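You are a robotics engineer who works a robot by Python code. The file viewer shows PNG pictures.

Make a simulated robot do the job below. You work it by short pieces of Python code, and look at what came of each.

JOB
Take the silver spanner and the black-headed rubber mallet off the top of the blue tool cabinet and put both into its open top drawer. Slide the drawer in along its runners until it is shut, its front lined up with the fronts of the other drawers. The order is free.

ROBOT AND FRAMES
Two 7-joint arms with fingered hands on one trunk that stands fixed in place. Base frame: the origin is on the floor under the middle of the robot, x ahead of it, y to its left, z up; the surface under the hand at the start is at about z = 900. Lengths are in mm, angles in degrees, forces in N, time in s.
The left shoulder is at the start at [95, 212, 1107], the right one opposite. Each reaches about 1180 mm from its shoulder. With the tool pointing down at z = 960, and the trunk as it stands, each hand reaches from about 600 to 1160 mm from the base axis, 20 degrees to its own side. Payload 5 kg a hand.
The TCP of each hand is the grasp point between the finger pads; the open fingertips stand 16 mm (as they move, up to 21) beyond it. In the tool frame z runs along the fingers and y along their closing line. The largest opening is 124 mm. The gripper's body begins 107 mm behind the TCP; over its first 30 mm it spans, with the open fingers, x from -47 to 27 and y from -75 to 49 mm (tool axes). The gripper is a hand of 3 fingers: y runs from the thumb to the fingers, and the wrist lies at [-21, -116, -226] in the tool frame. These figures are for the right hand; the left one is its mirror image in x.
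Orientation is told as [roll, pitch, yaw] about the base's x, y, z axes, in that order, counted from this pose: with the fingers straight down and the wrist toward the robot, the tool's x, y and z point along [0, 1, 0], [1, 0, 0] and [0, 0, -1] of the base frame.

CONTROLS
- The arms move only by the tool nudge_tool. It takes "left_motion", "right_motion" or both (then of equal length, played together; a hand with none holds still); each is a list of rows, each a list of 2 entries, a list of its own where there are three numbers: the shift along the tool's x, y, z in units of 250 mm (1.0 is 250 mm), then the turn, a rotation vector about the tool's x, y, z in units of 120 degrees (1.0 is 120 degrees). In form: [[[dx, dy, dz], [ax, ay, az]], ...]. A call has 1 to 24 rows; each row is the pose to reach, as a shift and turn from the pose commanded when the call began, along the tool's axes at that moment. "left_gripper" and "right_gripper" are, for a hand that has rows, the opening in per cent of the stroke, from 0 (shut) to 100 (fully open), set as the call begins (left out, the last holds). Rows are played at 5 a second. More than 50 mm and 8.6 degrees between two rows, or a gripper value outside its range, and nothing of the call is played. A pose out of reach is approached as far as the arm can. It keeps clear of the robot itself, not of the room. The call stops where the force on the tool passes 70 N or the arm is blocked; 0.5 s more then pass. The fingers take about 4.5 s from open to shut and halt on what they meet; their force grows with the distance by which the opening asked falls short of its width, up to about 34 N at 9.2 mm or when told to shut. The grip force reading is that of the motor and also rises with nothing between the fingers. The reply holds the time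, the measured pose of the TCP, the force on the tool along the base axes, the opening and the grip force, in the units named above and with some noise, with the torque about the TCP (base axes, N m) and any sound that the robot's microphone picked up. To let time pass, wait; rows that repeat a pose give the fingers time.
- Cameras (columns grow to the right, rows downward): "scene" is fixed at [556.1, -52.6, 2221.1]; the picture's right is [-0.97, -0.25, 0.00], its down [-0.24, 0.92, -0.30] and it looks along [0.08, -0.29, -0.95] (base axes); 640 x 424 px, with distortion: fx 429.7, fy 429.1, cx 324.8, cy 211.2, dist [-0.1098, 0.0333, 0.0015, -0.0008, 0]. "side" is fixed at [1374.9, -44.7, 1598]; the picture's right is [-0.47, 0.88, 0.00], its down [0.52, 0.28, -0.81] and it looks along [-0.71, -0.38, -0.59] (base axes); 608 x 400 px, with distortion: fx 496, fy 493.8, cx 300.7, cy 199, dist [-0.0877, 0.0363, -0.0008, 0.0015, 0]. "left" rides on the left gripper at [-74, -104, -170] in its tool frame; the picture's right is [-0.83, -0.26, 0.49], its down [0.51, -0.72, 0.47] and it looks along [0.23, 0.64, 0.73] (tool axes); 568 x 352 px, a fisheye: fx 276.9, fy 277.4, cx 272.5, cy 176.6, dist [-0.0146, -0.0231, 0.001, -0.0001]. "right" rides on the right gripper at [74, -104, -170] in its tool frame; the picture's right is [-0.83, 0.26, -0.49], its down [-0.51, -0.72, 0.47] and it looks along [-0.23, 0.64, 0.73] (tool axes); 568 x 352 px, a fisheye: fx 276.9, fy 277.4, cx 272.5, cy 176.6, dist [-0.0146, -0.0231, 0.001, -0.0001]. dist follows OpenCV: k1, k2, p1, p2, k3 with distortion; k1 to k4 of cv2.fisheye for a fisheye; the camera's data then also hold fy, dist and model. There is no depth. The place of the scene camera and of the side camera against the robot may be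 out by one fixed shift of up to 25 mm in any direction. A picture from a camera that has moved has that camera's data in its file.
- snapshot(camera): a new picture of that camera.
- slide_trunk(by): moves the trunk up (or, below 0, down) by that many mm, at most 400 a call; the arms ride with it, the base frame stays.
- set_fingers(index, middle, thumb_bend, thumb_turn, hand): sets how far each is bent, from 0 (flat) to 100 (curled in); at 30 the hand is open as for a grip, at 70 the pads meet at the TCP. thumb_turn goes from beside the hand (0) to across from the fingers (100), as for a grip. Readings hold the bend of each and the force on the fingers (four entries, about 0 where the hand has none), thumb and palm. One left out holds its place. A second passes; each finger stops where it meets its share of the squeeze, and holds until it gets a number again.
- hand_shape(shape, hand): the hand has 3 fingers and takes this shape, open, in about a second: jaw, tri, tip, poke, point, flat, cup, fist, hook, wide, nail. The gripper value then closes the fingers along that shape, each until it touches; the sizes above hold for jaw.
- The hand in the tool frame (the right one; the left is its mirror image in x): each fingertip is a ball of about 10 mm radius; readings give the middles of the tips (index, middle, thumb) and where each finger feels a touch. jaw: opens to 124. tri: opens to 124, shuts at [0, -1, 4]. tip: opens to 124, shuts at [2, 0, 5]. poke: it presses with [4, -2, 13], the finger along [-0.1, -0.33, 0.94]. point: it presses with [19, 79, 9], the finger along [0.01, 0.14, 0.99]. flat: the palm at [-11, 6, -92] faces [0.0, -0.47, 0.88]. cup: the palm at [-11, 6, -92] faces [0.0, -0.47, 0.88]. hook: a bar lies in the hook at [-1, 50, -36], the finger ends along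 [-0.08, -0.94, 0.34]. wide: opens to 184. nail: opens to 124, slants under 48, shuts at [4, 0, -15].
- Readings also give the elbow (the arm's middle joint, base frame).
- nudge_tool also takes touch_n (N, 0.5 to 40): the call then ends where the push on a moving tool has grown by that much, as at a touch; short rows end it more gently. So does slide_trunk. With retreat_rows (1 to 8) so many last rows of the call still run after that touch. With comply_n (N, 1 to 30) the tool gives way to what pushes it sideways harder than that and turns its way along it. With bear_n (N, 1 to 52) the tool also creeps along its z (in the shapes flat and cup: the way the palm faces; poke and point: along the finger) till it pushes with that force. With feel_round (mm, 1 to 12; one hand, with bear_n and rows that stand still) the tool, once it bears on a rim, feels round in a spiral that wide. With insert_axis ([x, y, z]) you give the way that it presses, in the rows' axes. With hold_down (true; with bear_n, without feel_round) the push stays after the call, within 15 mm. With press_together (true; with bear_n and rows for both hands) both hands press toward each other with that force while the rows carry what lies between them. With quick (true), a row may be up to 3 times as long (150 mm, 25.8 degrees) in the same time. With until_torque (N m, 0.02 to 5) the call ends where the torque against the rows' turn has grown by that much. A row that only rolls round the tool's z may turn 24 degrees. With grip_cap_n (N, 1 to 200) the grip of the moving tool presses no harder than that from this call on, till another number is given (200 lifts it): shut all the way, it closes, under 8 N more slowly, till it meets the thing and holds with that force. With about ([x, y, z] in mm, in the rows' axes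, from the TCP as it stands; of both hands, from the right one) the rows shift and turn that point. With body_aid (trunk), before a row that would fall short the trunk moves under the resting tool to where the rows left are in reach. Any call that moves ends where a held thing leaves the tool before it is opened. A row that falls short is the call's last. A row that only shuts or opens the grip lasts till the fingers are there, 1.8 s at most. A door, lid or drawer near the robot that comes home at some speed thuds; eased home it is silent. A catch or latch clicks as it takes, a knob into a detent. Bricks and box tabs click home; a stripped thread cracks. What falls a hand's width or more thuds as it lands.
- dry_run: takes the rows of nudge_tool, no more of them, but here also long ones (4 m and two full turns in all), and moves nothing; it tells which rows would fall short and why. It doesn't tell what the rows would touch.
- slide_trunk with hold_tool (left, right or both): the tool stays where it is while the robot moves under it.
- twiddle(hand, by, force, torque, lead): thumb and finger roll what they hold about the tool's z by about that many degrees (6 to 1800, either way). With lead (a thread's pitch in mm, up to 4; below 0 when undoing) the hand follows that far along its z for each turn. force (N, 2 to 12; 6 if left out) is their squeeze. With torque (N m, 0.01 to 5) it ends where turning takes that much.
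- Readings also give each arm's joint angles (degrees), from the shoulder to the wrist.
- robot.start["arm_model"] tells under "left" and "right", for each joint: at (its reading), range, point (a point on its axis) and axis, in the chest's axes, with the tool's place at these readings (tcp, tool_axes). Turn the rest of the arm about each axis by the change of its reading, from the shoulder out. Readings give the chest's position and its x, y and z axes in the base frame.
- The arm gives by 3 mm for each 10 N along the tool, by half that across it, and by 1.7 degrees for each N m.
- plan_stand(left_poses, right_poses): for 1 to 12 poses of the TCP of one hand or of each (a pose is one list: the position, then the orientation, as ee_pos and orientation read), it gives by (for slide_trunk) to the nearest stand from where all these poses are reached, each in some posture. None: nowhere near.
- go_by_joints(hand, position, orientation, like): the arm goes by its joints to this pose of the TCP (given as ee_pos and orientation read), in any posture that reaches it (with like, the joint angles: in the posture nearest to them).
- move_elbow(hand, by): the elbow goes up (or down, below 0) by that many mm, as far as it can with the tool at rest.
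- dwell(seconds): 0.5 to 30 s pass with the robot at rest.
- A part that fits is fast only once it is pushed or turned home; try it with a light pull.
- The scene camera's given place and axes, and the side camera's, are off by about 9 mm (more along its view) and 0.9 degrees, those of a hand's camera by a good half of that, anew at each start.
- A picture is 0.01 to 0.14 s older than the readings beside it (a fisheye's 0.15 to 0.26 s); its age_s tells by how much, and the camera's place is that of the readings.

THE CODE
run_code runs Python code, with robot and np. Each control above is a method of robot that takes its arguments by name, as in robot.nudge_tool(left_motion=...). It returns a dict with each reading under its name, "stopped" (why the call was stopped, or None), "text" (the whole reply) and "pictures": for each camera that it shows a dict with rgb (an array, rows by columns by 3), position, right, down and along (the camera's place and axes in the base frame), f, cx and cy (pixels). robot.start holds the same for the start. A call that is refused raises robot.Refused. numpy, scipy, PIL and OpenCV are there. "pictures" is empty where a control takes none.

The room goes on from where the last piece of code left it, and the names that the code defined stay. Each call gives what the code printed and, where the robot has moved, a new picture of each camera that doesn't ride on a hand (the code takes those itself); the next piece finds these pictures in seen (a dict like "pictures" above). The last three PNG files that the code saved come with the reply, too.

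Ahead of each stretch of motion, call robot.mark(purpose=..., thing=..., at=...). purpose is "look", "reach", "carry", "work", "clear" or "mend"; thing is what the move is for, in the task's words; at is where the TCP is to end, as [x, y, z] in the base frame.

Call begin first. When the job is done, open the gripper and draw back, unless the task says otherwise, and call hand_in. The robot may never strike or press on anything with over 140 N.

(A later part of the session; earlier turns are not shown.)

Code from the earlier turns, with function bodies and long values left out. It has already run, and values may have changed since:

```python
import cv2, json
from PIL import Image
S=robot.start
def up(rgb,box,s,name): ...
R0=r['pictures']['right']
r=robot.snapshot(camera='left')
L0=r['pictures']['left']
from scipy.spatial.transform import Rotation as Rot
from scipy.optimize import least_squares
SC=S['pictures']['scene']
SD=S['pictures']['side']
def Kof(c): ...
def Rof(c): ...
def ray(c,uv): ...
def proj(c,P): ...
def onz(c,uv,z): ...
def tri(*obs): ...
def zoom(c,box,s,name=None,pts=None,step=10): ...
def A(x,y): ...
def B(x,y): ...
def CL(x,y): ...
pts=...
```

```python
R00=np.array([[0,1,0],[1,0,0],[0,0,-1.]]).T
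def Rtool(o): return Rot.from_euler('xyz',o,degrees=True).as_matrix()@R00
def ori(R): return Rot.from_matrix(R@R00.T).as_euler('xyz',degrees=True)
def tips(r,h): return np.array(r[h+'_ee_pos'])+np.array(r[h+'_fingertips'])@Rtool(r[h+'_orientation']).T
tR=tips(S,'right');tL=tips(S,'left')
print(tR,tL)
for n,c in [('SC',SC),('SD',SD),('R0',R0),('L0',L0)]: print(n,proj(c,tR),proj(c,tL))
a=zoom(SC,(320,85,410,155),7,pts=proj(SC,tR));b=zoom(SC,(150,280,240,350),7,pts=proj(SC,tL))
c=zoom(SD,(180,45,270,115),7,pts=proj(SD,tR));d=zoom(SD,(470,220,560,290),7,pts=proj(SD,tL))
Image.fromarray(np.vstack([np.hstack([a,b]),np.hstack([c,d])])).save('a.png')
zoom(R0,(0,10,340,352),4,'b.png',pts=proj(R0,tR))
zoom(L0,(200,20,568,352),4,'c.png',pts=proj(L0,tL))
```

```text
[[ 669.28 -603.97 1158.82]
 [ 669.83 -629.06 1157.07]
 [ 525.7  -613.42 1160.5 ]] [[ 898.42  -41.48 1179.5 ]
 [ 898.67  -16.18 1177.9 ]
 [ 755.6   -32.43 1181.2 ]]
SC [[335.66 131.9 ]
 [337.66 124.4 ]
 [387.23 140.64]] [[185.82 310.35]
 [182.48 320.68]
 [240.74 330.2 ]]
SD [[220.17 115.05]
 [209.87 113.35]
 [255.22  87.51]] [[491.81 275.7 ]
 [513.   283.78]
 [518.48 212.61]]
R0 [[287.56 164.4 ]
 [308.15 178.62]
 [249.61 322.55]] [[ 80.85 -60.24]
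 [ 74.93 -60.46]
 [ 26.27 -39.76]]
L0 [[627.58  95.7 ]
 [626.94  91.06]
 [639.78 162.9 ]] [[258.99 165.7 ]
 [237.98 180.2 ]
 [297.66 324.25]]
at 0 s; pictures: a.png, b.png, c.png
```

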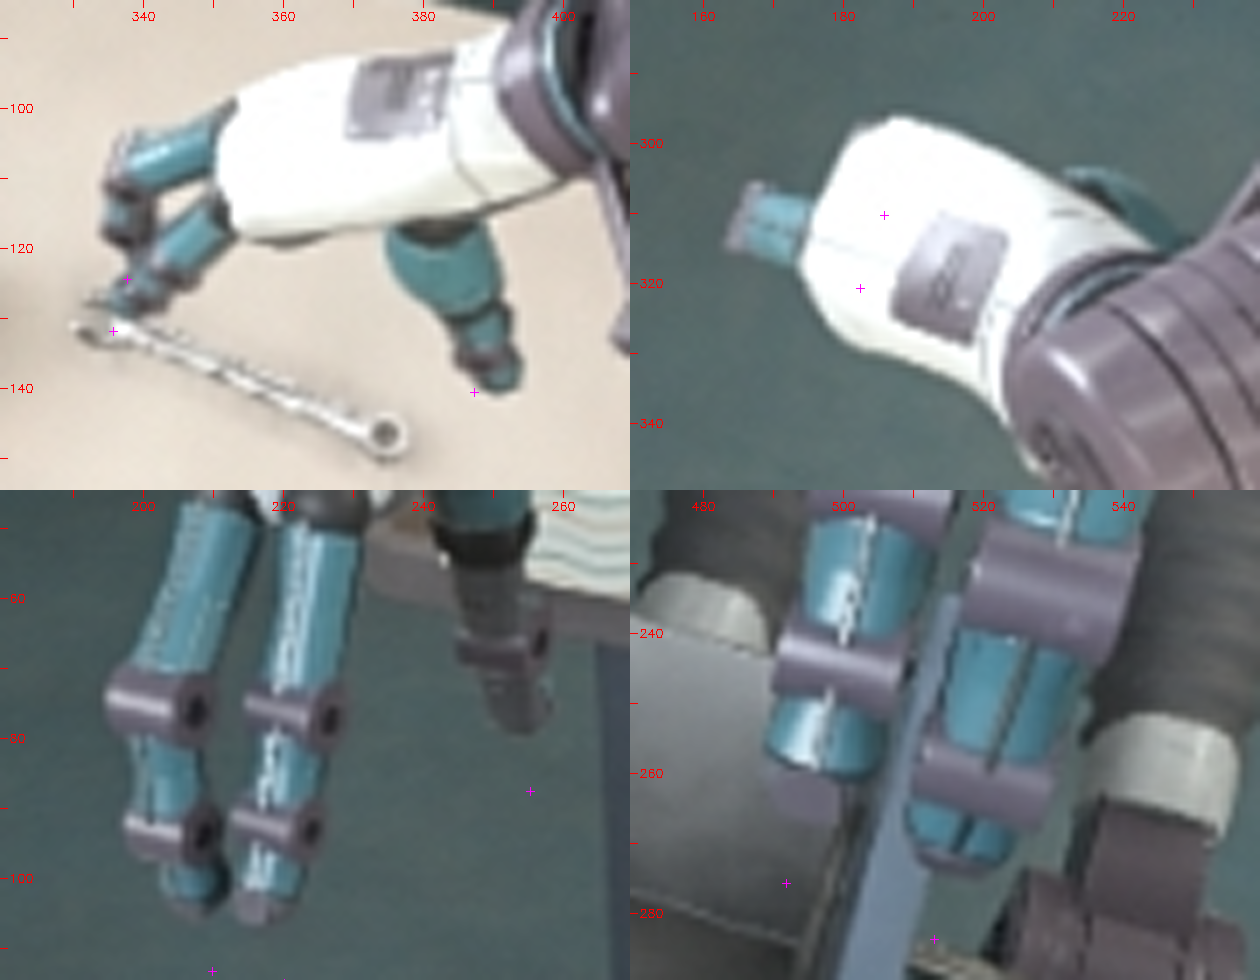

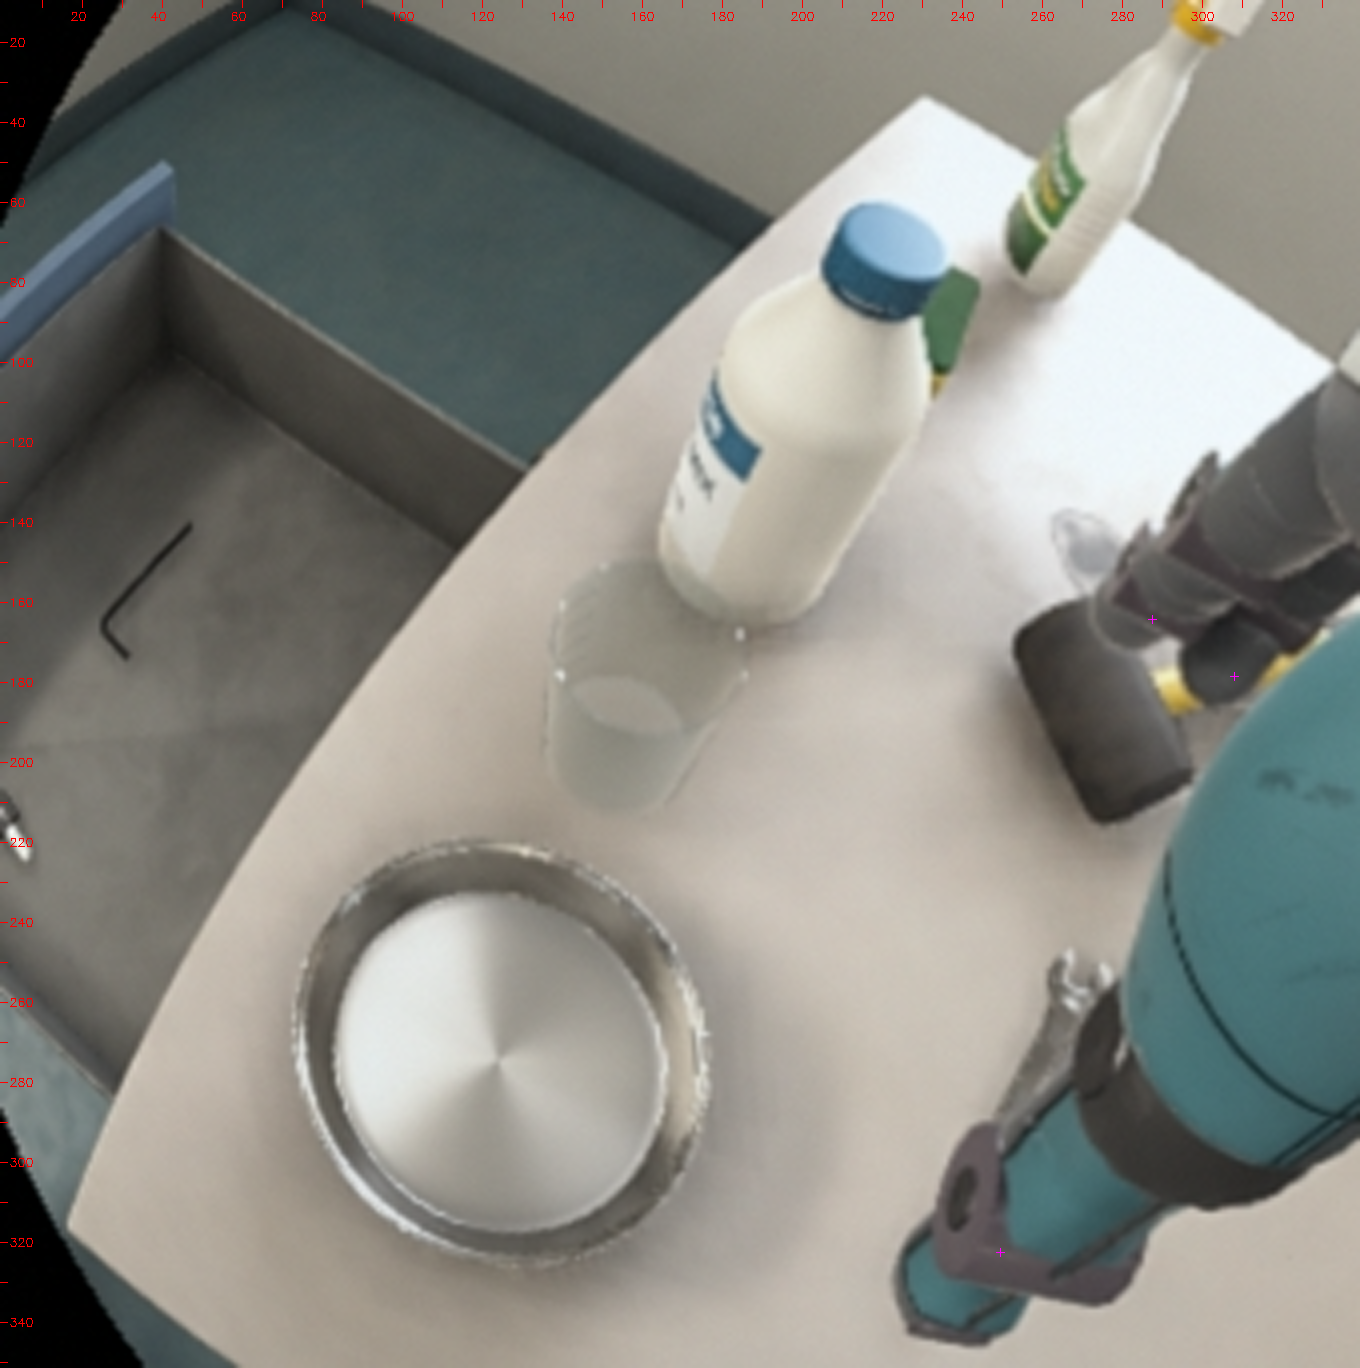

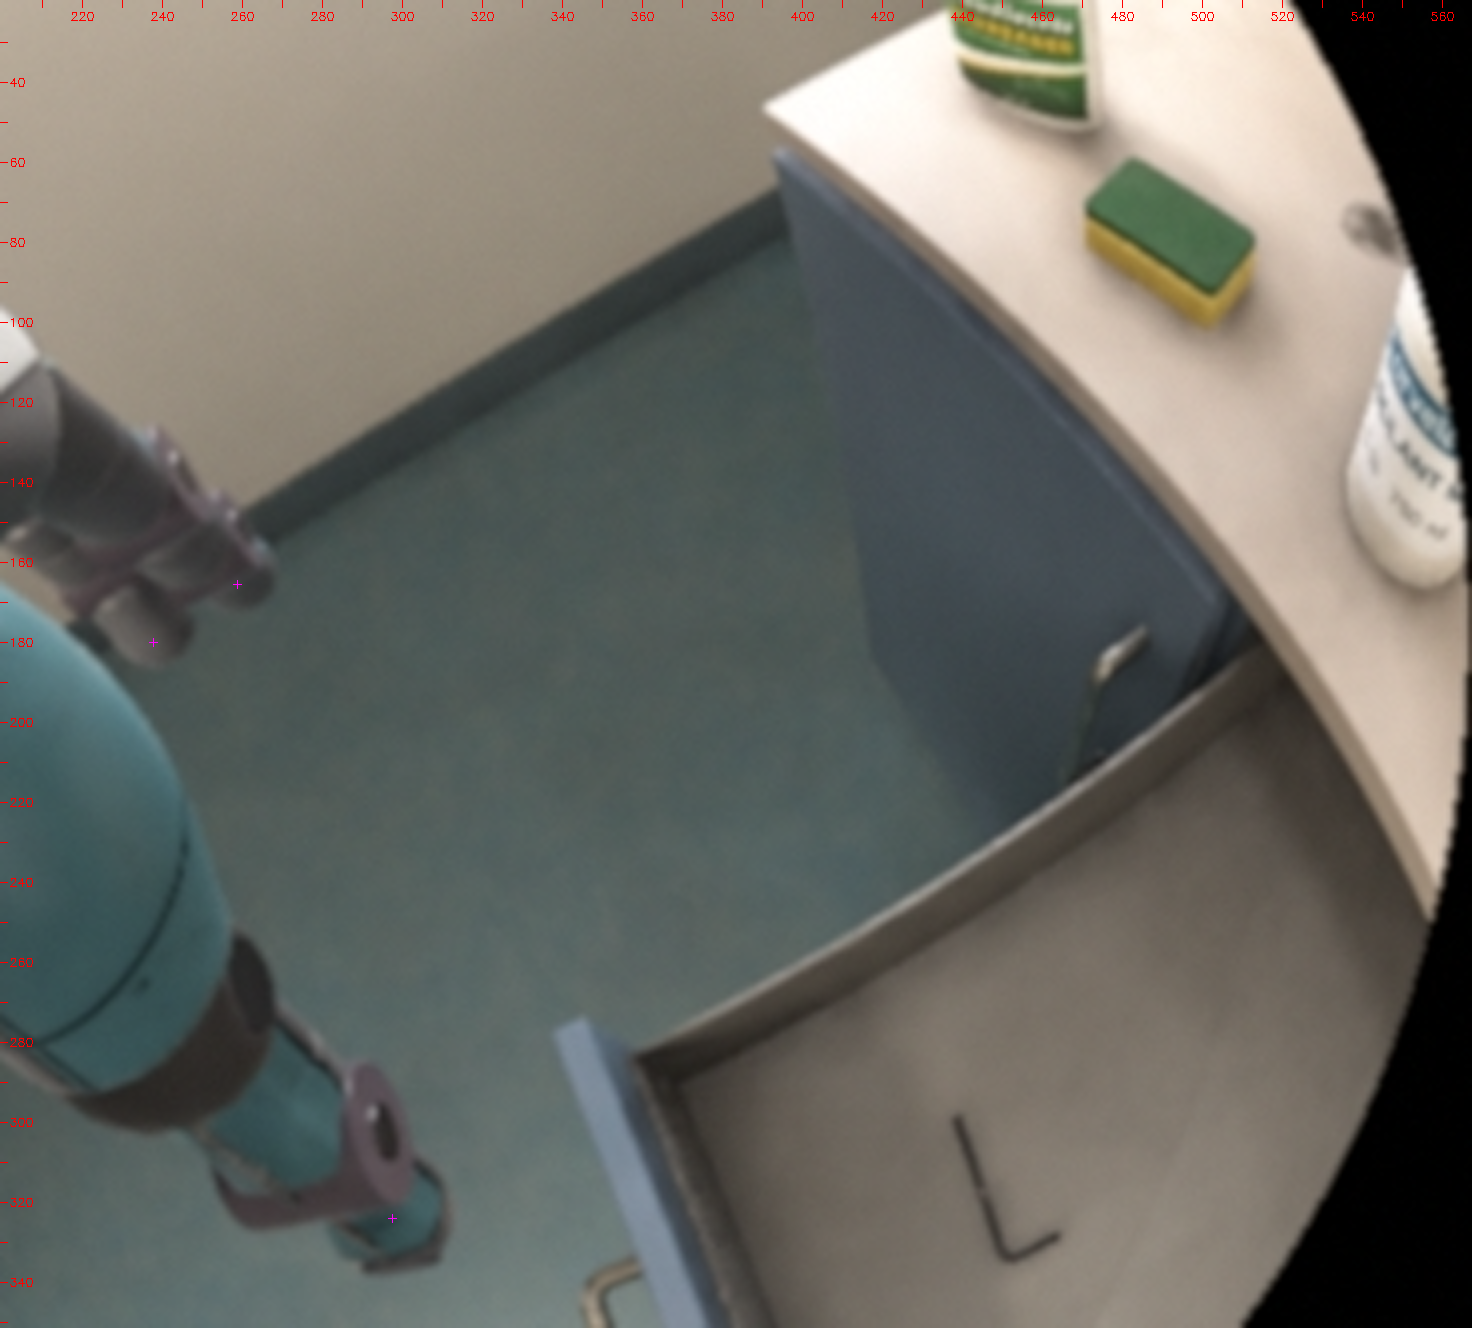

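```python
def Z(x0,y0,s): return lambda x,y:(x0+(x+.5)/s-.5,y0+(y+.5)/s-.5)
r_=Z(0,10,4);l_=Z(200,20,4);d1=Z(250,170,4);d2=Z(0,140,4);s1=Z(230,50,6);s2=Z(320,85,7);d3=Z(180,45,7);d4=Z(470,220,7)
OBS={
'ff':{'SC':A(52,466),'R0':r_(925,95),'L0':l_(763,107)},
'nf':{'SC':A(850,686),'SD':d1(458,9),'R0':r_(67,1225)},
'fb':{'SC':A(233,69)},'nb':{'SD':B(374,249)},
'hexc':{'SC':A(555,853),'SD':d1(666,624),'R0':r_(103,627),'L0':l_(1009,1259)},
'hexl':{'SC':A(480,830),'SD':d1(602,743),'R0':r_(190,524),'L0':l_(957,1116)},
'hexs':{'SC':A(565,829),'SD':d1(613,595),'R0':r_(128,658),'L0':l_(1059,1236)},
'keytip':{'SC':A(686,845),'SD':d1(655,426),'R0':r_(28,860)},
'keyhead':{'SC':A(673,874),'SD':d1(708,450)},
'cap':{'SC':s1(285,641),'SD':d2(882,154),'R0':r_(893,243)},
'bowl':{'SD':d1(146,75),'R0':r_(499,1060)},
'stain':{'SC':s1(196,479),'SD':d2(492,541),'R0':r_(1087,548),'L0':l_(1374,228)},
'ring':{'SC':s1(870,582),'SD':d2(892,121)},
'jaw':{'SC':s1(632,490),'SD':d2(712,238),'R0':r_(1078,985)},
'sponge':{'SC':A(312,431),'SD':B(322,652),'L0':l_(1170,224)},
'fo':{'SD':d1(923,888),'R0':r_(163,161),'L0':l_(553,1033)},
'fi':{'SD':d1(886,875),'R0':r_(174,174),'L0':l_(584,1017)},
'side':{'SD':d1(862,872),'R0':r_(163,228),'L0':l_(634,1056)},
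'dh':{'SD':d1(62,742),'L0':l_(1143,632),'SC':A(398,600)},
'door':{'SD':d1(88,566),'L0':l_(1216,603)},
}
KN=[('SC',tR[2],s2(497,368),1.5),('SC',tR[0],s2(120,300),1.5),
('SD',tR[0],d3(267,403),1.2),('SD',tR[1],d3(193,396),1.2),('SD',tR[2],d3(520,215),1.2),
('SD',tL[0],d4(182,280),2),('SD',tL[1],d4(327,338),2),
('R0',tR[0],r_(1125,612),2.5),('R0',tR[1],r_(1217,668),2.5),('R0',tR[2],r_(965,1275),6),
('L0',tL[0],l_(243,577),2.5),('L0',tL[1],l_(150,630),2.5),('L0',tL[2],l_(392,1215),6)]
CAMS={'SC':(SC,0),'SD':(SD,1),'R0':(R0,2),'L0':(L0,3)}
ONTOP={'ff':0,'nf':0,'fb':0,'nb':0,'stain':0,'ring':6,'jaw':4,'bowl':2}
def corr(c,p,shift=0):
    R=Rof(c); R2=R@Rot.from_rotvec(np.radians(p[3:6])).as_matrix()
    d=dict(c); d['position']=np.array(c['position'])+R@p[:3]+shift; d['right'],d['down'],d['along']=R2.T; return d
def BA(ztp=None):
    names=list(OBS)
    P0=[tri(*[(CAMS[k][0],uv) for k,uv in OBS[n].items()])[0] if len(OBS[n])>1 else onz(CAMS[list(OBS[n])[0]][0],list(OBS[n].values())[0],910) for n in names]
    x0=np.r_[np.zeros(27),905,np.ravel(P0)]
    def unpack(x):
        cs={k:corr(c,x[6*i:6*i+6],x[24:27] if i<2 else 0) for k,(c,i) in CAMS.items()}
        return cs,dict(zip(names,x[28:].reshape(-1,3)))
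    def f(x):
        cs,P=unpack(x);e=[]
        for n in names:
            for k,uv in OBS[n].items(): e+=list((proj(cs[k],P[n])[0]-uv)/0.7)
        for k,p,uv,s in KN: e+=list((proj(cs[k],p)[0]-uv)/s)
        for i in range(4):
            e+=list(x[6*i:6*i+3]/(6 if i<2 else 3.3))+list(x[6*i+3:6*i+6]/(0.6 if i<2 else .35))
        e+=list(x[24:27]/12)
        for n,h in ONTOP.items(): e.append((P[n][2]-x[27]-h)/(0.5 if h==0 else 2))
        u=P['ff']-P['nf'];v=P['nb']-P['nf']
        e.append(u@v/np.linalg.norm(u)); e+=list((P['fb']-P['ff']-v)[:2])
        e+=[P['hexc'][2]-P['hexl'][2],P['hexc'][2]-P['hexs'][2],(P['hexc'][2]-P['keytip'][2])/2,(P['fo'][2]-P['fi'][2])]
        if ztp: e.append((x[27]-ztp[0])/ztp[1])
        return np.array(e)
    s=least_squares(f,x0,loss='soft_l1',f_scale=2)
    cov=np.linalg.inv(s.jac.T@s.jac);sd=np.sqrt(np.diag(cov))
    cs,P=unpack(s.x)
    print('cost',s.cost,'cam',s.x[:24].reshape(4,6),'shift',s.x[24:27],'zt',s.x[27],sd[27])
    for i,n in enumerate(names): print(n,P[n].round(1),sd[28+3*i:31+3*i].round(1),{k:round(float(np.linalg.norm(proj(cs[k],P[n])[0]-uv)),1) for k,uv in OBS[n].items()})
    return s.x,cs,P
X,CS,P=BA()
def fix(c,name):
    i=['scene','side','right','left'].index(name); return corr(c,X[6*i:6*i+6],X[24:27] if i<2 else 0)
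sc,sd=CS['SC'],CS['SD']
print('head ctr',tri((sc,s1(398,470)),(sd,d2(611,350))))
print('neck',tri((sc,s1(366,424)),(sd,d2(556,365))))
print('collar',tri((sc,s1(229,229)),(sd,d2(230,448))))
print('end',tri((sc,s1(148,118)),(sd,d2(28,492))))
print('handle corner near',tri((sc,A(597,1054)),(sd,d1(1103,487))))
print('handle corner far',tri((CS['L0'],l_(590,1288)),(sd,d1(1042,770))))
print('front near top outer',onz(sc,A(721,1049),P['fo'][2]),onz(sc,A(722,1034),P['fo'][2]))
print('near side',onz(sc,A(706,1025),P['side'][2]),onz(sc,A(790,682),P['side'][2]),onz(sd,d1(412,132),P['side'][2]),onz(sd,d1(955,293),P['side'][2]))
print('far side',onz(sc,A(447,590),P['side'][2]),onz(sd,d1(100,562),P['side'][2]))
```

```text
cost 25.563441158836604 cam [[-0.8   0.42 -4.01 -0.22 -0.1  -1.1 ]
 [-1.19  5.51  5.54 -0.13  0.14  0.31]
 [ 4.36  1.14  6.19 -0.02  0.19  0.26]
 [-0.27  1.61 -1.58 -0.2  -0.2  -0.12]] shift [ -0.16   0.49 -17.27] zt 906.5622650182978 2.1105351118146487
ff [1292.9 -389.8  906.5] [3.5 2.4 2.2] {'SC': 0.2, 'R0': 0.5, 'L0': 0.6}
nf [ 394.5 -389.7  906.5] [2.2 1.7 2.1] {'SC': 0.6, 'SD': 0.6, 'R0': 0.4}
fb [1293.1 -941.2  906.6] [3.5 4.2 2.2] {'SC': 0.1}
nb [ 394.7 -941.1  906.5] [2.9 3.4 2.2] {'SD': 0.7}
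hexc [ 651.1 -152.7  731.3] [2.1 1.8 2.9] {'SC': 0.7, 'SD': 0.5, 'R0': 0.2, 'L0': 0.1}
hexl [ 740.8 -156.8  731.5] [2.  1.7 3. ] {'SC': 0.4, 'SD': 0.2, 'R0': 0.5, 'L0': 0.2}
hexs [ 646.6 -183.1  731.4] [2.1 1.8 3. ] {'SC': 0.3, 'SD': 0.4, 'R0': 0.2, 'L0': 0.6}
keytip [ 509.4 -203.4  731.1] [2.4 2.1 3.2] {'SC': 0.3, 'SD': 0.2, 'R0': 0.4}
keyhead [ 516.1 -169.   732.4] [3.3 2.3 4.6] {'SC': 0.2, 'SD': 0.1}
cap [ 817.7 -497.8 1103.4] [1.6 1.4 1.5] {'SC': 0.3, 'SD': 0.2, 'R0': 0.2}
bowl [ 558.1 -517.9  911.8] [1.8 1.5 2.7] {'SD': 1.0, 'R0': 0.3}
stain [ 946.2 -657.2  906.7] [1.9 2.2 2.1] {'SC': 1.3, 'SD': 0.9, 'R0': 1.2, 'L0': 0.6}
ring [ 560.5 -697.1  913.1] [2.7 2.6 2.7] {'SC': 0.3, 'SD': 0.2}
jaw [ 703.3 -722.4  909.1] [1.8 2.1 2.4] {'SC': 1.1, 'SD': 0.5, 'R0': 0.7}
sponge [1018.  -498.1  928.9] [1.8 2.2 2.6] {'SC': 0.2, 'SD': 0.3, 'L0': 0.3}
fo [857.1  -1.9 874.4] [2.  1.7 2.5] {'SD': 0.3, 'R0': 0.4, 'L0': 0.2}
fi [857.2 -17.1 874. ] [2.  1.7 2.5] {'SD': 0.3, 'R0': 0.9, 'L0': 0.3}
side [837.7 -25.6 842.8] [2.  1.7 2.8] {'SD': 0.6, 'R0': 0.5, 'L0': 0.5}
dh [ 900.1 -376.1  787. ] [1.9 2.  3.3] {'SD': 0.2, 'L0': 0.4, 'SC': 0.4}
door [ 861.5 -380.6  870.7] [1.8 2.  2.9] {'SD': 0.1, 'L0': 0.2}
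head ctr (array([ 828.7, -682.7,  931.5]), [0.8, 0.8])
neck (array([ 852.5, -701.7,  933.1]), [3.7, 3.7])
collar (array([ 970.8, -810.9,  922.1]), [1.6, 1.6])
end (array([1041.9, -872.2,  922.7]), [0.5, 0.5])
handle corner near (array([545.7,  35. , 827.2]), [0.4, 0.4])
handle corner far (array([742.1,  35.1, 832. ]), [0.1, 0.1])
front near top outer [429.7   -4.91 874.42] [432.38 -18.98 874.42]
near side [447.32 -22.45 842.84] [ 450.04 -391.14  842.84] [ 447.23 -394.38  842.84] [445.96 -64.1  842.84]
far side [ 839.36 -389.09  842.84] [ 836.42 -389.79  842.84]
at 0 s; pictures: none, as the robot has not moved
```

```python
def rows_to(p0,R0_,poses):
    return [[list(map(float,R0_.T@(np.array(p)-p0)/250)),list(map(float,np.degrees(Rot.from_matrix(R0_.T@R).as_rotvec())/120))] for p,R in poses]
def Y(y): return Rtool([0,0,y])
for nm,ps in [('span80',[[634,-710,915,0,0,80]]),('span-100',[[634,-710,915,0,0,-100]]),('mal48',[[872,-721,928,0,0,48.4]]),('mal48 up',[[872,-721,928,0,0,48.4],[850,-705,1030,0,0,48.4]]),('mal-131',[[872,-721,928,0,0,-131.6]]),('place',[[575,-144,752,0,0,25]]),
 ('all',[[634,-710,915,0,0,80],[872,-721,928,0,0,48.4],[575,-144,752,0,0,25],[750,-270,740,0,0,25]])]:
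    try: print(nm,robot.plan_stand(right_poses=ps)['text'])
    except Exception as e: print(nm,e)
p0=np.array(S['right_ee_pos']);Rr=Rtool(S['right_orientation'])
for ps in [[([634,-710,1000],Y(80)),([634,-710,915],Y(80)),([634,-710,1080],Y(80)),([650,-280,1080],Y(30)),([750,-270,740],Y(25))],
           [([634,-710,1000],Y(-100)),([634,-710,915],Y(-100))],
           [([800,-700,1080],Y(48)),([872,-721,1000],Y(48.4)),([872,-721,928],Y(48.4))]]:
    print(robot.dry_run(right_motion=rows_to(p0,Rr,ps))['text'])
```

```text
span80 by: 0.0
span-100 by: 0.0
mal48 by: None
mal48 up by: None
mal-131 by: None
place by: 0.0
all by: None
every row is in reach
right fingertips at the last pose, as now bent (base frame): [[812.0, -233.0, 736.0], [823.0, -255.0, 735.0], [686.0, -301.0, 738.0]]
every row is in reach
right fingertips at the last pose, as now bent (base frame): [[631.0, -782.0, 912.0], [606.0, -779.0, 911.0], [647.0, -640.0, 913.0]]
right hand would fall short: row 2, 3 (row 2: the arm is stretched; short by 47.0 mm and 0.0 degrees; no clear posture reaches the last pose from here; it does with the tool turned by [-20.0, -22.0, 0.0] degrees about the base axes; with body_aid the robot looks for a place from which the rows are in reach)
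right fingertips at the last pose, as now bent (base frame): [[913.0, -663.0, 925.0], [932.0, -679.0, 924.0], [824.0, -776.0, 927.0]]
at 0 s; pictures: scene, side
```

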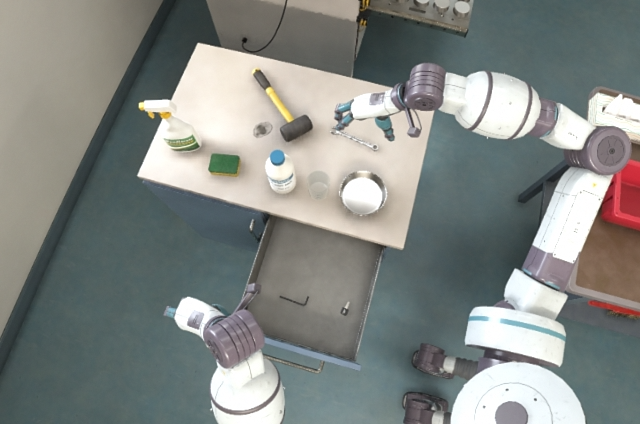

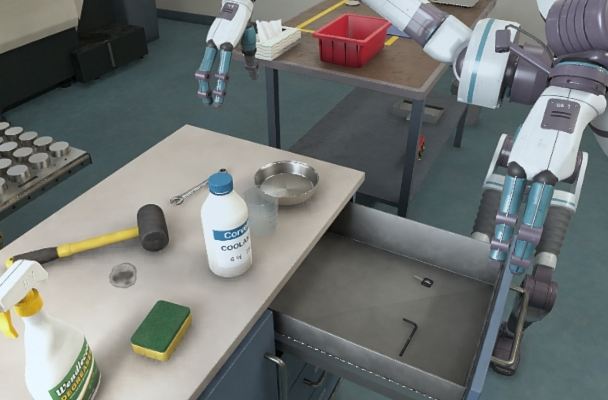

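```python
def YL(y,lean): return Y(y)@Rot.from_euler('y',-lean,degrees=True).as_matrix()
for lean in (12,15,18,22):
    R=YL(48.4,lean); w=np.array([872,-721,928])+R@[-21,-116,-226]
    print(lean,ori(R),'wrist',w,np.linalg.norm(w-[95,-212,1107]))
    print(robot.dry_run(right_motion=rows_to(p0,Rr,[([800,-680,1080],R),([850,-702,1000],R),([872,-721,928],R),([866,-716,970],R),([800,-690,1100],R),([600,-500,1120],YL(30,lean)),([575,-144,1000],YL(25,lean)),([575,-144,750],YL(25,lean))]))['text'])
print(robot.dry_run(right_motion=rows_to(p0,Rr,[([634,-710,1000],Y(80)),([634,-710,900],Y(80)),([620,-680,1060],Y(80)),([620,-400,1060],Y(75)),([720,-115,930],Y(70)),([725,-105,722],Y(70))]))['text'])
```

```text
12 [-12.    0.   48.4] wrist [ 775.21 -790.19 1153.43] 893.9444315080839
every row is in reach
right fingertips at the last pose, as now bent (base frame): [[637.0, -108.0, 744.0], [649.0, -129.0, 748.0], [511.0, -175.0, 748.0]]
15 [-15.    0.   48.4] wrist [ 766.41 -782.38 1151.73] 882.1140811878114
every row is in reach
right fingertips at the last pose, as now bent (base frame): [[638.0, -108.0, 743.0], [649.0, -130.0, 749.0], [511.0, -175.0, 748.0]]
18 [-18.    0.   48.4] wrist [ 757.7  -774.64 1149.43] 870.3596279700083
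every row is in reach
right fingertips at the last pose, as now bent (base frame): [[638.0, -108.0, 743.0], [649.0, -130.0, 750.0], [511.0, -175.0, 748.0]]
22 [-22.    0.   48.4] wrist [ 746.24 -764.46 1145.41] 854.8674675977294
every row is in reach
right fingertips at the last pose, as now bent (base frame): [[638.0, -109.0, 742.0], [649.0, -129.0, 751.0], [511.0, -176.0, 748.0]]
every row is in reach
right fingertips at the last pose, as now bent (base frame): [[742.0, -36.0, 717.0], [766.0, -44.0, 716.0], [702.0, -174.0, 720.0]]
at 0 s; pictures: scene, side
```

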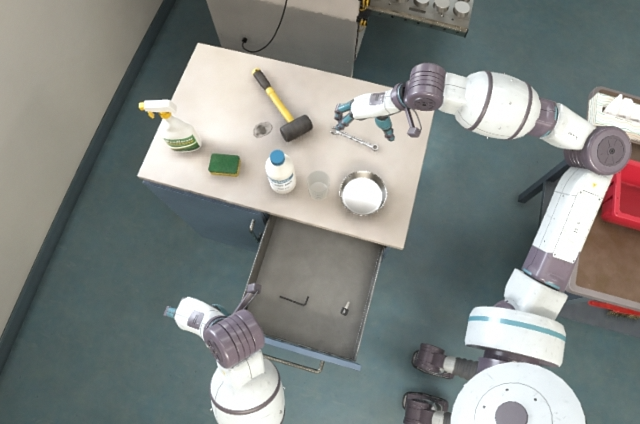

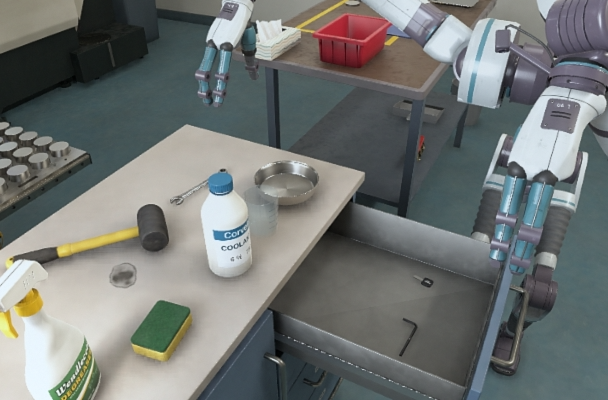

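```python
from scipy.interpolate import PchipInterpolator
from scipy.spatial.transform import Slerp
LAST=S
def pose(h,r=None):
    r=r or LAST; return np.array(r[h+'_ee_pos'],float),Rtool(r[h+'_orientation'])
def path(p0,R0_,wps,v=40,w=7.5,n=None,ease=(True,True)):
    ps=np.array([p0]+[np.array(p,float) for p,_ in wps]);Rs=Rot.from_matrix([R0_]+[R for _,R in wps])
    rv=(Rs[0].inv()*Rs).as_rotvec()
    d=np.maximum(np.linalg.norm(np.diff(ps,axis=0),axis=1)/v,np.degrees((Rs[:-1].inv()*Rs[1:]).magnitude())/w)
    t=np.r_[0,np.cumsum(np.maximum(d,1e-3))]
    fp=PchipInterpolator(t,ps);fr=PchipInterpolator(t,rv)
    tt=np.linspace(0,t[-1],600);pp=fp(tt);rr=Rot.from_rotvec(fr(tt))
    c=np.r_[0,np.cumsum(np.maximum(np.linalg.norm(np.diff(pp,axis=0),axis=1)/v,np.degrees((rr[:-1].inv()*rr[1:]).magnitude())/w)+1e-9)]
    def prof(n):
        s=np.ones(n)
        for i,k in enumerate((.35,.7)):
            if i<n:
                if ease[0]: s[i]=min(s[i],k)
                if ease[1]: s[-1-i]=min(s[-1-i],k)
        return s
    if n is None:
        n=1
        while prof(n).sum()<c[-1]: n+=1
    s=np.cumsum(prof(n));ts=np.interp(s/s[-1]*c[-1],c,tt)
    return [(fp(x),R0_@Rot.from_rotvec(fr(x)).as_matrix()) for x in ts]
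def show(r,h):
    print('t',r['clock'],'stopped',r['stopped'])
    for k in r:
        if k.startswith(h+'_'): print('  ',k,r[k])
def move(h,wps,grip=None,v=40,w=7.5,n=None,ease=(True,True),quiet=False,**kw):
    global LAST
    p,R=pose(h);ps=path(p,R,wps,v,w,n,ease)
    a={h+'_motion':rows_to(p,R,ps)}
    if grip is not None: a[h+'_gripper']=grip
    LAST=robot.nudge_tool(**a,**kw)
    print('rows',len(ps))
    if not quiet: show(LAST,h)
    return LAST
robot.mark(purpose='reach',thing='silver spanner',at=[639,-711,903])
LAST=robot.hand_shape(shape='nail',hand='right')
r=move('right',[([636,-705,1010],Y(72)),([639,-711,950],Y(80))],grip=24)
R1=robot.snapshot(camera='right')['pictures']['right']
SC1=robot.snapshot(camera='scene')['pictures']['scene'];SD1=robot.snapshot(camera='side')['pictures']['side']
t1=tips(r,'right');print(t1, r['chest position'])
zoom(R1,(100,60,460,352),4,'a.png',pts=proj(fix(R1,'right'),np.vstack([t1,P['ring'],P['jaw'],P['bowl'],P['stain']])))
zoom(SD1,(140,100,280,240),8,'b.png',pts=proj(sd,t1))
zoom(SC1,(300,60,420,180),8,'c.png',pts=proj(sc,t1))
```

```text
rows 14
t 4.2 stopped None
   right_ee_pos [641.0, -711.6, 948.3]
   right_orientation [-0.1, 0.0, 79.6]
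   right_force [0.0, 0.3, -0.7]
   right_ft_torque [0.01, 0.0, 0.01]
   right_grip_width 30.3
   right_finger_force 0.0
   right_shape nail
   right_bend [71.0, 93.0, 50.0, 100.0]
   right_finger forces [0.0, 0.0, 0.0, 0.0, 0.1, 0.0]
   right_fingertips [[4.3, 25.0, -15.3], [-11.8, -4.9, -56.8], [2.7, -24.5, -16.3]]
   right_joint angles [-5.1, 110.5, 23.3, 61.7, 149.2, -88.5, -102.0]
   right_elbow [235.0, -655.4, 1223.9]
[[ 641.26 -686.23  963.59]
 [ 651.62 -718.53 1005.12]
 [ 633.89 -735.2   964.6 ]] [79.5, 0.2, 1119.1]
at 4 s; pictures: scene, side, a.png, b.png, c.png
```

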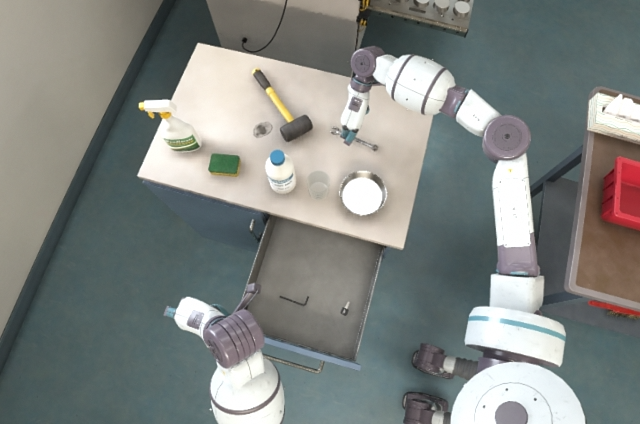

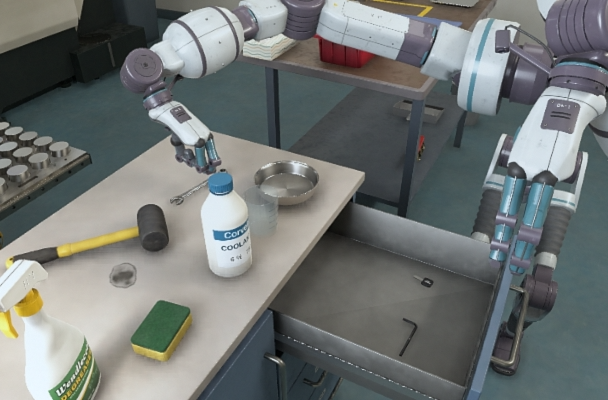

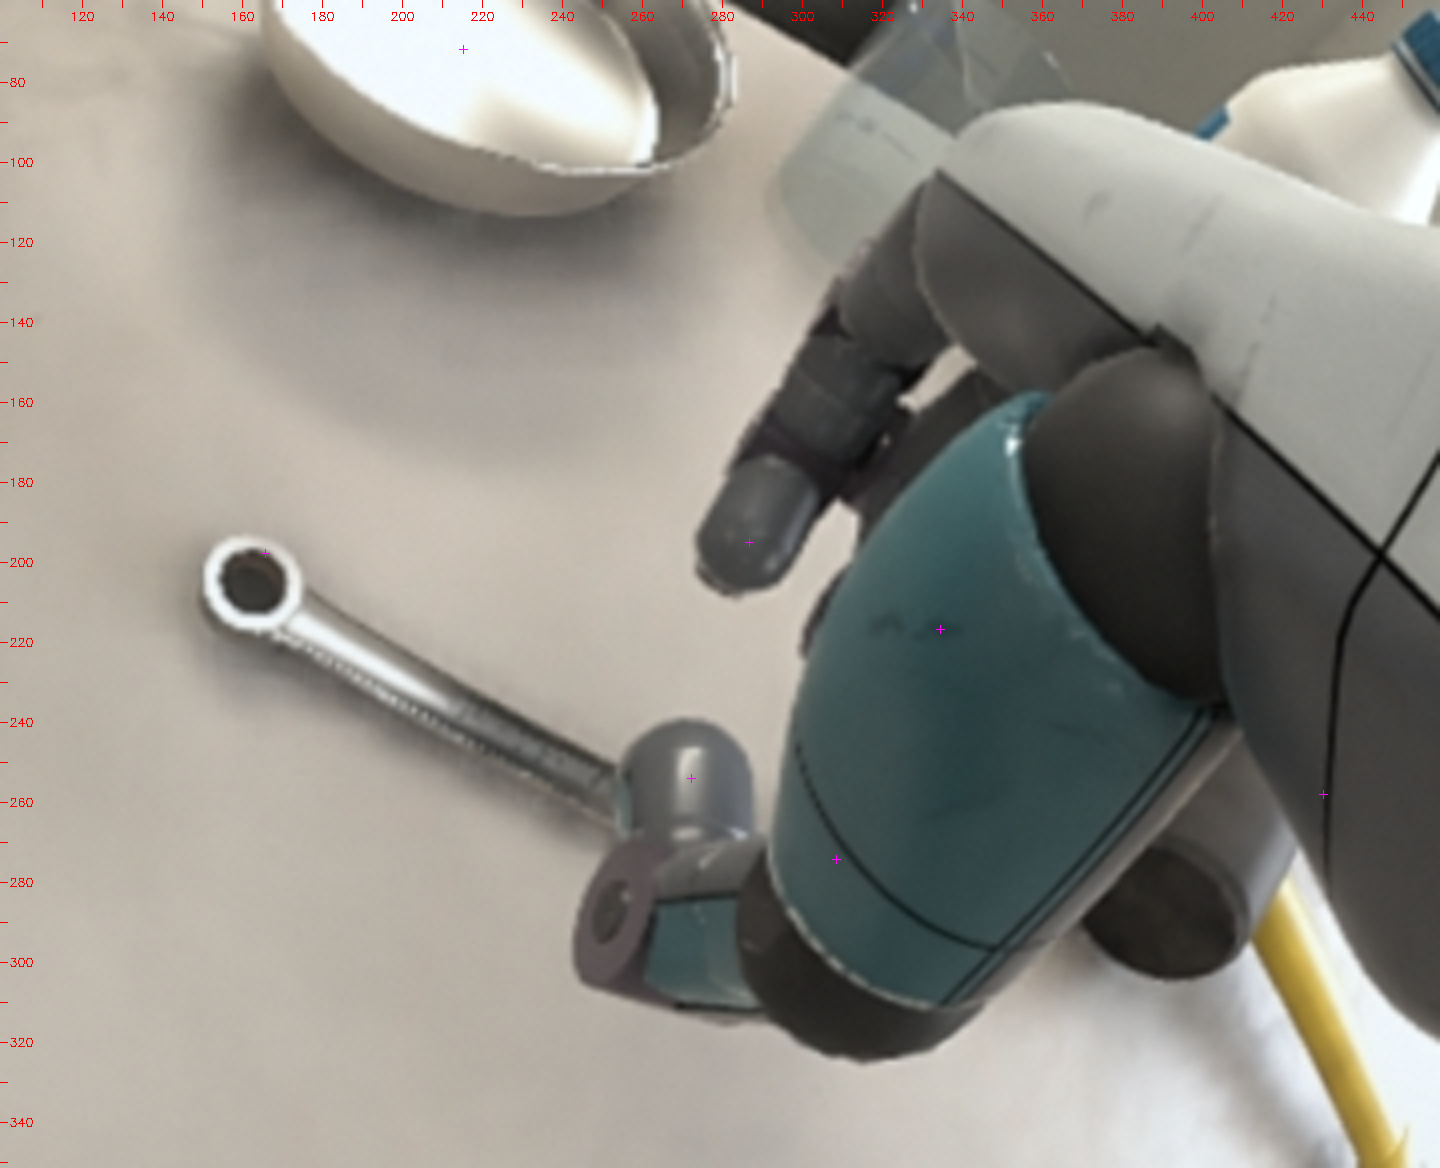

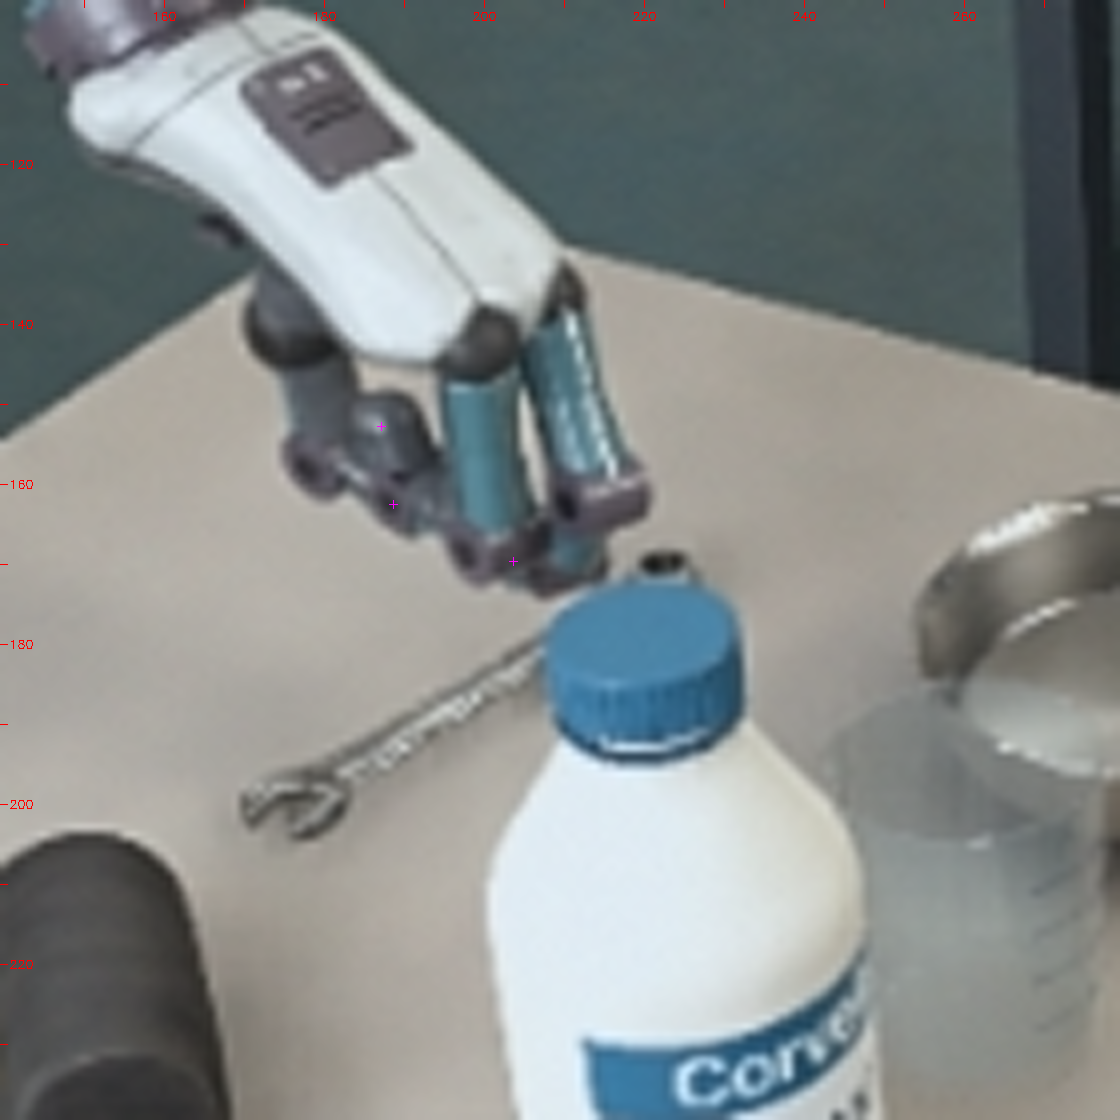

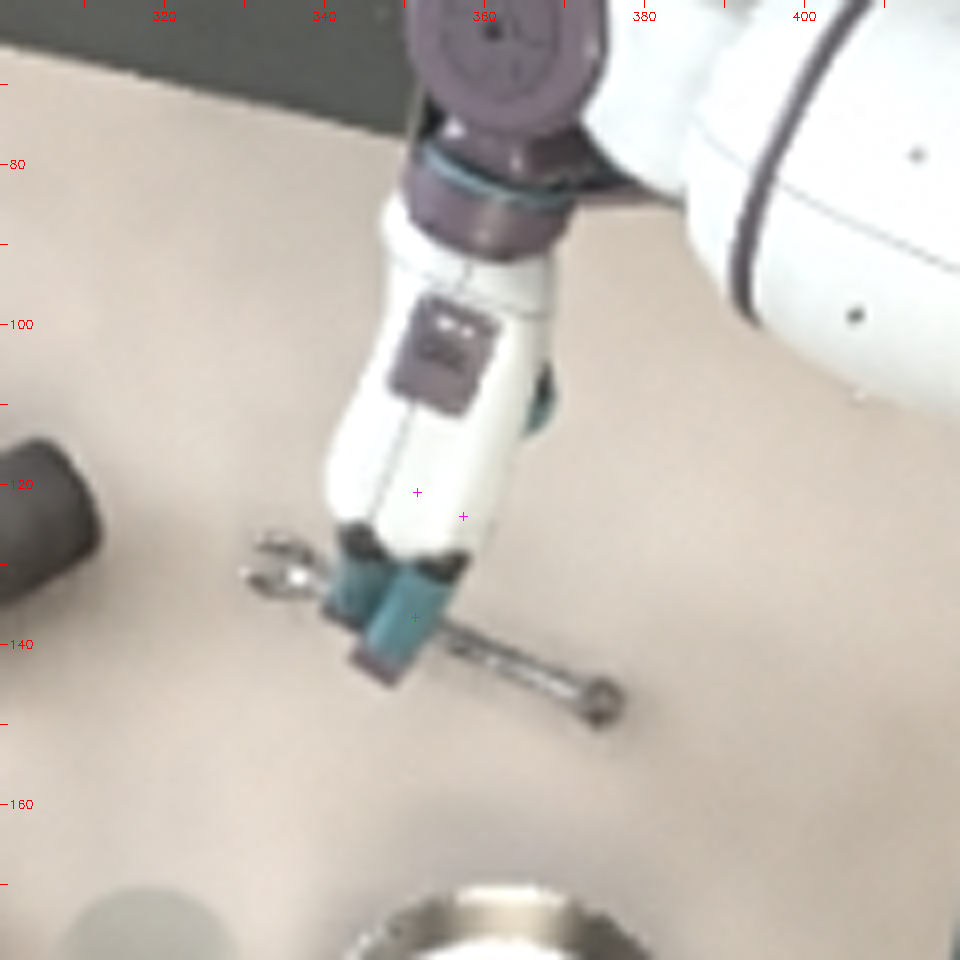

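```python
q=Z(100,60,4)
CAMS['R1']=(R1,2)
OBS['ring']['R1']=q(253,582)
OBS['ring']['SD']=Z(140,100,8)(662,563)
OBS['jaw']={'SC':Z(300,60,8)(282,571),'SD':Z(140,100,8)(303,797),'R0':r_(1077,980)}
KN+=[('R1',t1[0],q(746,540),1.5),('R1',t1[2],q(688,781),1.5),('SD',t1[1],Z(140,100,8)(386,428),1)]
X,CS,P=BA();sc,sd=CS['SC'],CS['SD']
zt=X[27]
for a,b in [((320,598),(298,640)),((480,688),(452,735)),((615,765),(590,812))]:
    pa,pb=onz(CS['R1'],q(*a),zt+4),onz(CS['R1'],q(*b),zt+3);print(pa,pb,(pa+pb)/2,np.linalg.norm(pa-pb))
print('jaw tips',onz(sc,Z(300,60,8)(243,575),zt+4),onz(sc,Z(300,60,8)(258,543),zt+4),onz(sd,Z(140,100,8)(248,825),zt+2),onz(sd,Z(140,100,8)(298,835),zt+2))
print('ring outer',onz(CS['R1'],q(208,560),zt+7))
```

```text
cost 26.57625173969725 cam [[-0.8   0.6  -4.08 -0.16 -0.1  -1.13]
 [-1.15  5.43  5.31 -0.21  0.04  0.36]
 [ 4.69  0.75  6.44 -0.07  0.25  0.2 ]
 [-0.16  1.62 -1.3  -0.18 -0.22 -0.16]] shift [ -0.08   1.53 -16.19] zt 905.4418978712039 1.719897967905021
ff [1295.  -390.4  905.4] [3.2 2.3 1.8] {'SC': 0.2, 'R0': 0.5, 'L0': 0.6}
nf [ 394.7 -390.4  905.4] [1.8 1.6 1.8] {'SC': 0.5, 'SD': 0.7, 'R0': 0.5}
fb [1295.4 -943.2  905.4] [3.1 3.9 1.8] {'SC': 0.1}
nb [ 395.1 -943.2  905.4] [2.5 2.9 1.8] {'SD': 0.7}
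hexc [ 651.6 -153.2  729.7] [2.  1.7 2.6] {'SC': 0.7, 'SD': 0.5, 'R0': 0.2, 'L0': 0.1}
hexl [ 741.5 -157.2  729.9] [1.9 1.6 2.7] {'SC': 0.4, 'SD': 0.2, 'R0': 0.5, 'L0': 0.2}
hexs [ 647.1 -183.6  729.8] [1.9 1.7 2.7] {'SC': 0.3, 'SD': 0.4, 'R0': 0.2, 'L0': 0.6}
keytip [ 509.7 -204.   729.4] [2.1 2.  2.9] {'SC': 0.3, 'SD': 0.2, 'R0': 0.4}
keyhead [ 516.3 -169.6  730.4] [3.1 2.2 4.4] {'SC': 0.2, 'SD': 0.1}
cap [ 818.4 -498.3 1103.2] [1.4 1.2 1.4] {'SC': 0.2, 'SD': 0.2, 'R0': 0.2}
bowl [ 558.6 -518.8  910.7] [1.5 1.3 2.4] {'SD': 1.0, 'R0': 0.4}
stain [ 947.4 -658.5  905.6] [1.6 1.9 1.7] {'SC': 1.2, 'SD': 1.0, 'R0': 1.3, 'L0': 0.6}
ring [ 560.7 -702.   910.2] [1.  1.1 1.8] {'SC': 0.6, 'SD': 0.9, 'R1': 0.3}
jaw [ 705.6 -722.9  908.9] [1.4 1.7 2. ] {'SC': 0.6, 'SD': 0.2, 'R0': 0.4}
sponge [1019.1 -498.8  928.4] [1.6 2.1 2.4] {'SC': 0.2, 'SD': 0.2, 'L0': 0.2}
fo [857.7  -1.9 873.3] [1.9 1.6 2.3] {'SD': 0.3, 'R0': 0.3, 'L0': 0.2}
fi [857.8 -17.  872.9] [1.9 1.6 2.3] {'SD': 0.3, 'R0': 1.0, 'L0': 0.3}
side [838.3 -25.6 841.6] [1.9 1.7 2.6] {'SD': 0.7, 'R0': 0.6, 'L0': 0.5}
dh [ 901.1 -376.8  785.9] [1.8 1.9 3.1] {'SD': 0.2, 'L0': 0.4, 'SC': 0.4}
door [ 862.3 -381.2  869.8] [1.7 1.9 2.7] {'SD': 0.1, 'L0': 0.1}
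[ 574.92 -699.87  909.44] [ 573.18 -709.88  908.44] [ 574.05 -704.87  908.94] 10.204055548486888
[ 612.16 -706.81  909.44] [ 608.68 -718.38  908.44] [ 610.42 -712.59  908.94] 12.118654569708443
[ 644.81 -714.2   909.44] [ 641.12 -725.77  908.44] [ 642.97 -719.98  908.94] 12.184244286767084
jaw tips [ 720.38 -713.98  909.44] [ 718.35 -730.37  909.44] [ 722.64 -728.86  907.44] [ 719.71 -713.04  907.44]
ring outer [ 550.67 -702.4   912.44]
at 4 s; pictures: none, as the robot has not moved
```

```python
def ortho(c,x0,x1,y0,y1,z,s,grid=20):
    xs=np.arange(x0,x1,1/s);ys=np.arange(y1,y0,-1/s)
    G=np.stack(np.meshgrid(xs,ys),-1).reshape(-1,2)
    uv=proj(c,np.c_[G,np.full(len(G),z)]).reshape(len(ys),len(xs),2).astype(np.float32)
    im=cv2.remap(c['rgb'],uv[...,0],uv[...,1],cv2.INTER_CUBIC)
    for x in range((x0//grid+1)*grid,x1,grid):
        cv2.putText(im,str(x),(int((x-x0)*s)-12,12),0,0.4,(255,0,0),1)
        for y in range((y0//grid+1)*grid,y1,grid):
            cv2.drawMarker(im,(int((x-x0)*s),int((y1-y)*s)),(255,0,0),cv2.MARKER_CROSS,5,1)
    for y in range((y0//grid+1)*grid,y1,grid): cv2.putText(im,str(y),(0,int((y1-y)*s)+4),0,0.4,(255,0,0),1)
    return im
ims=[ortho(c,530,740,-745,-680,909,5,10) for c in (CS['R1'],sc,fix(SD1,'side'),CS['R0'])]
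Image.fromarray(np.vstack(ims)).save('a.png')
```

```text
at 4 s; pictures: a.png
```

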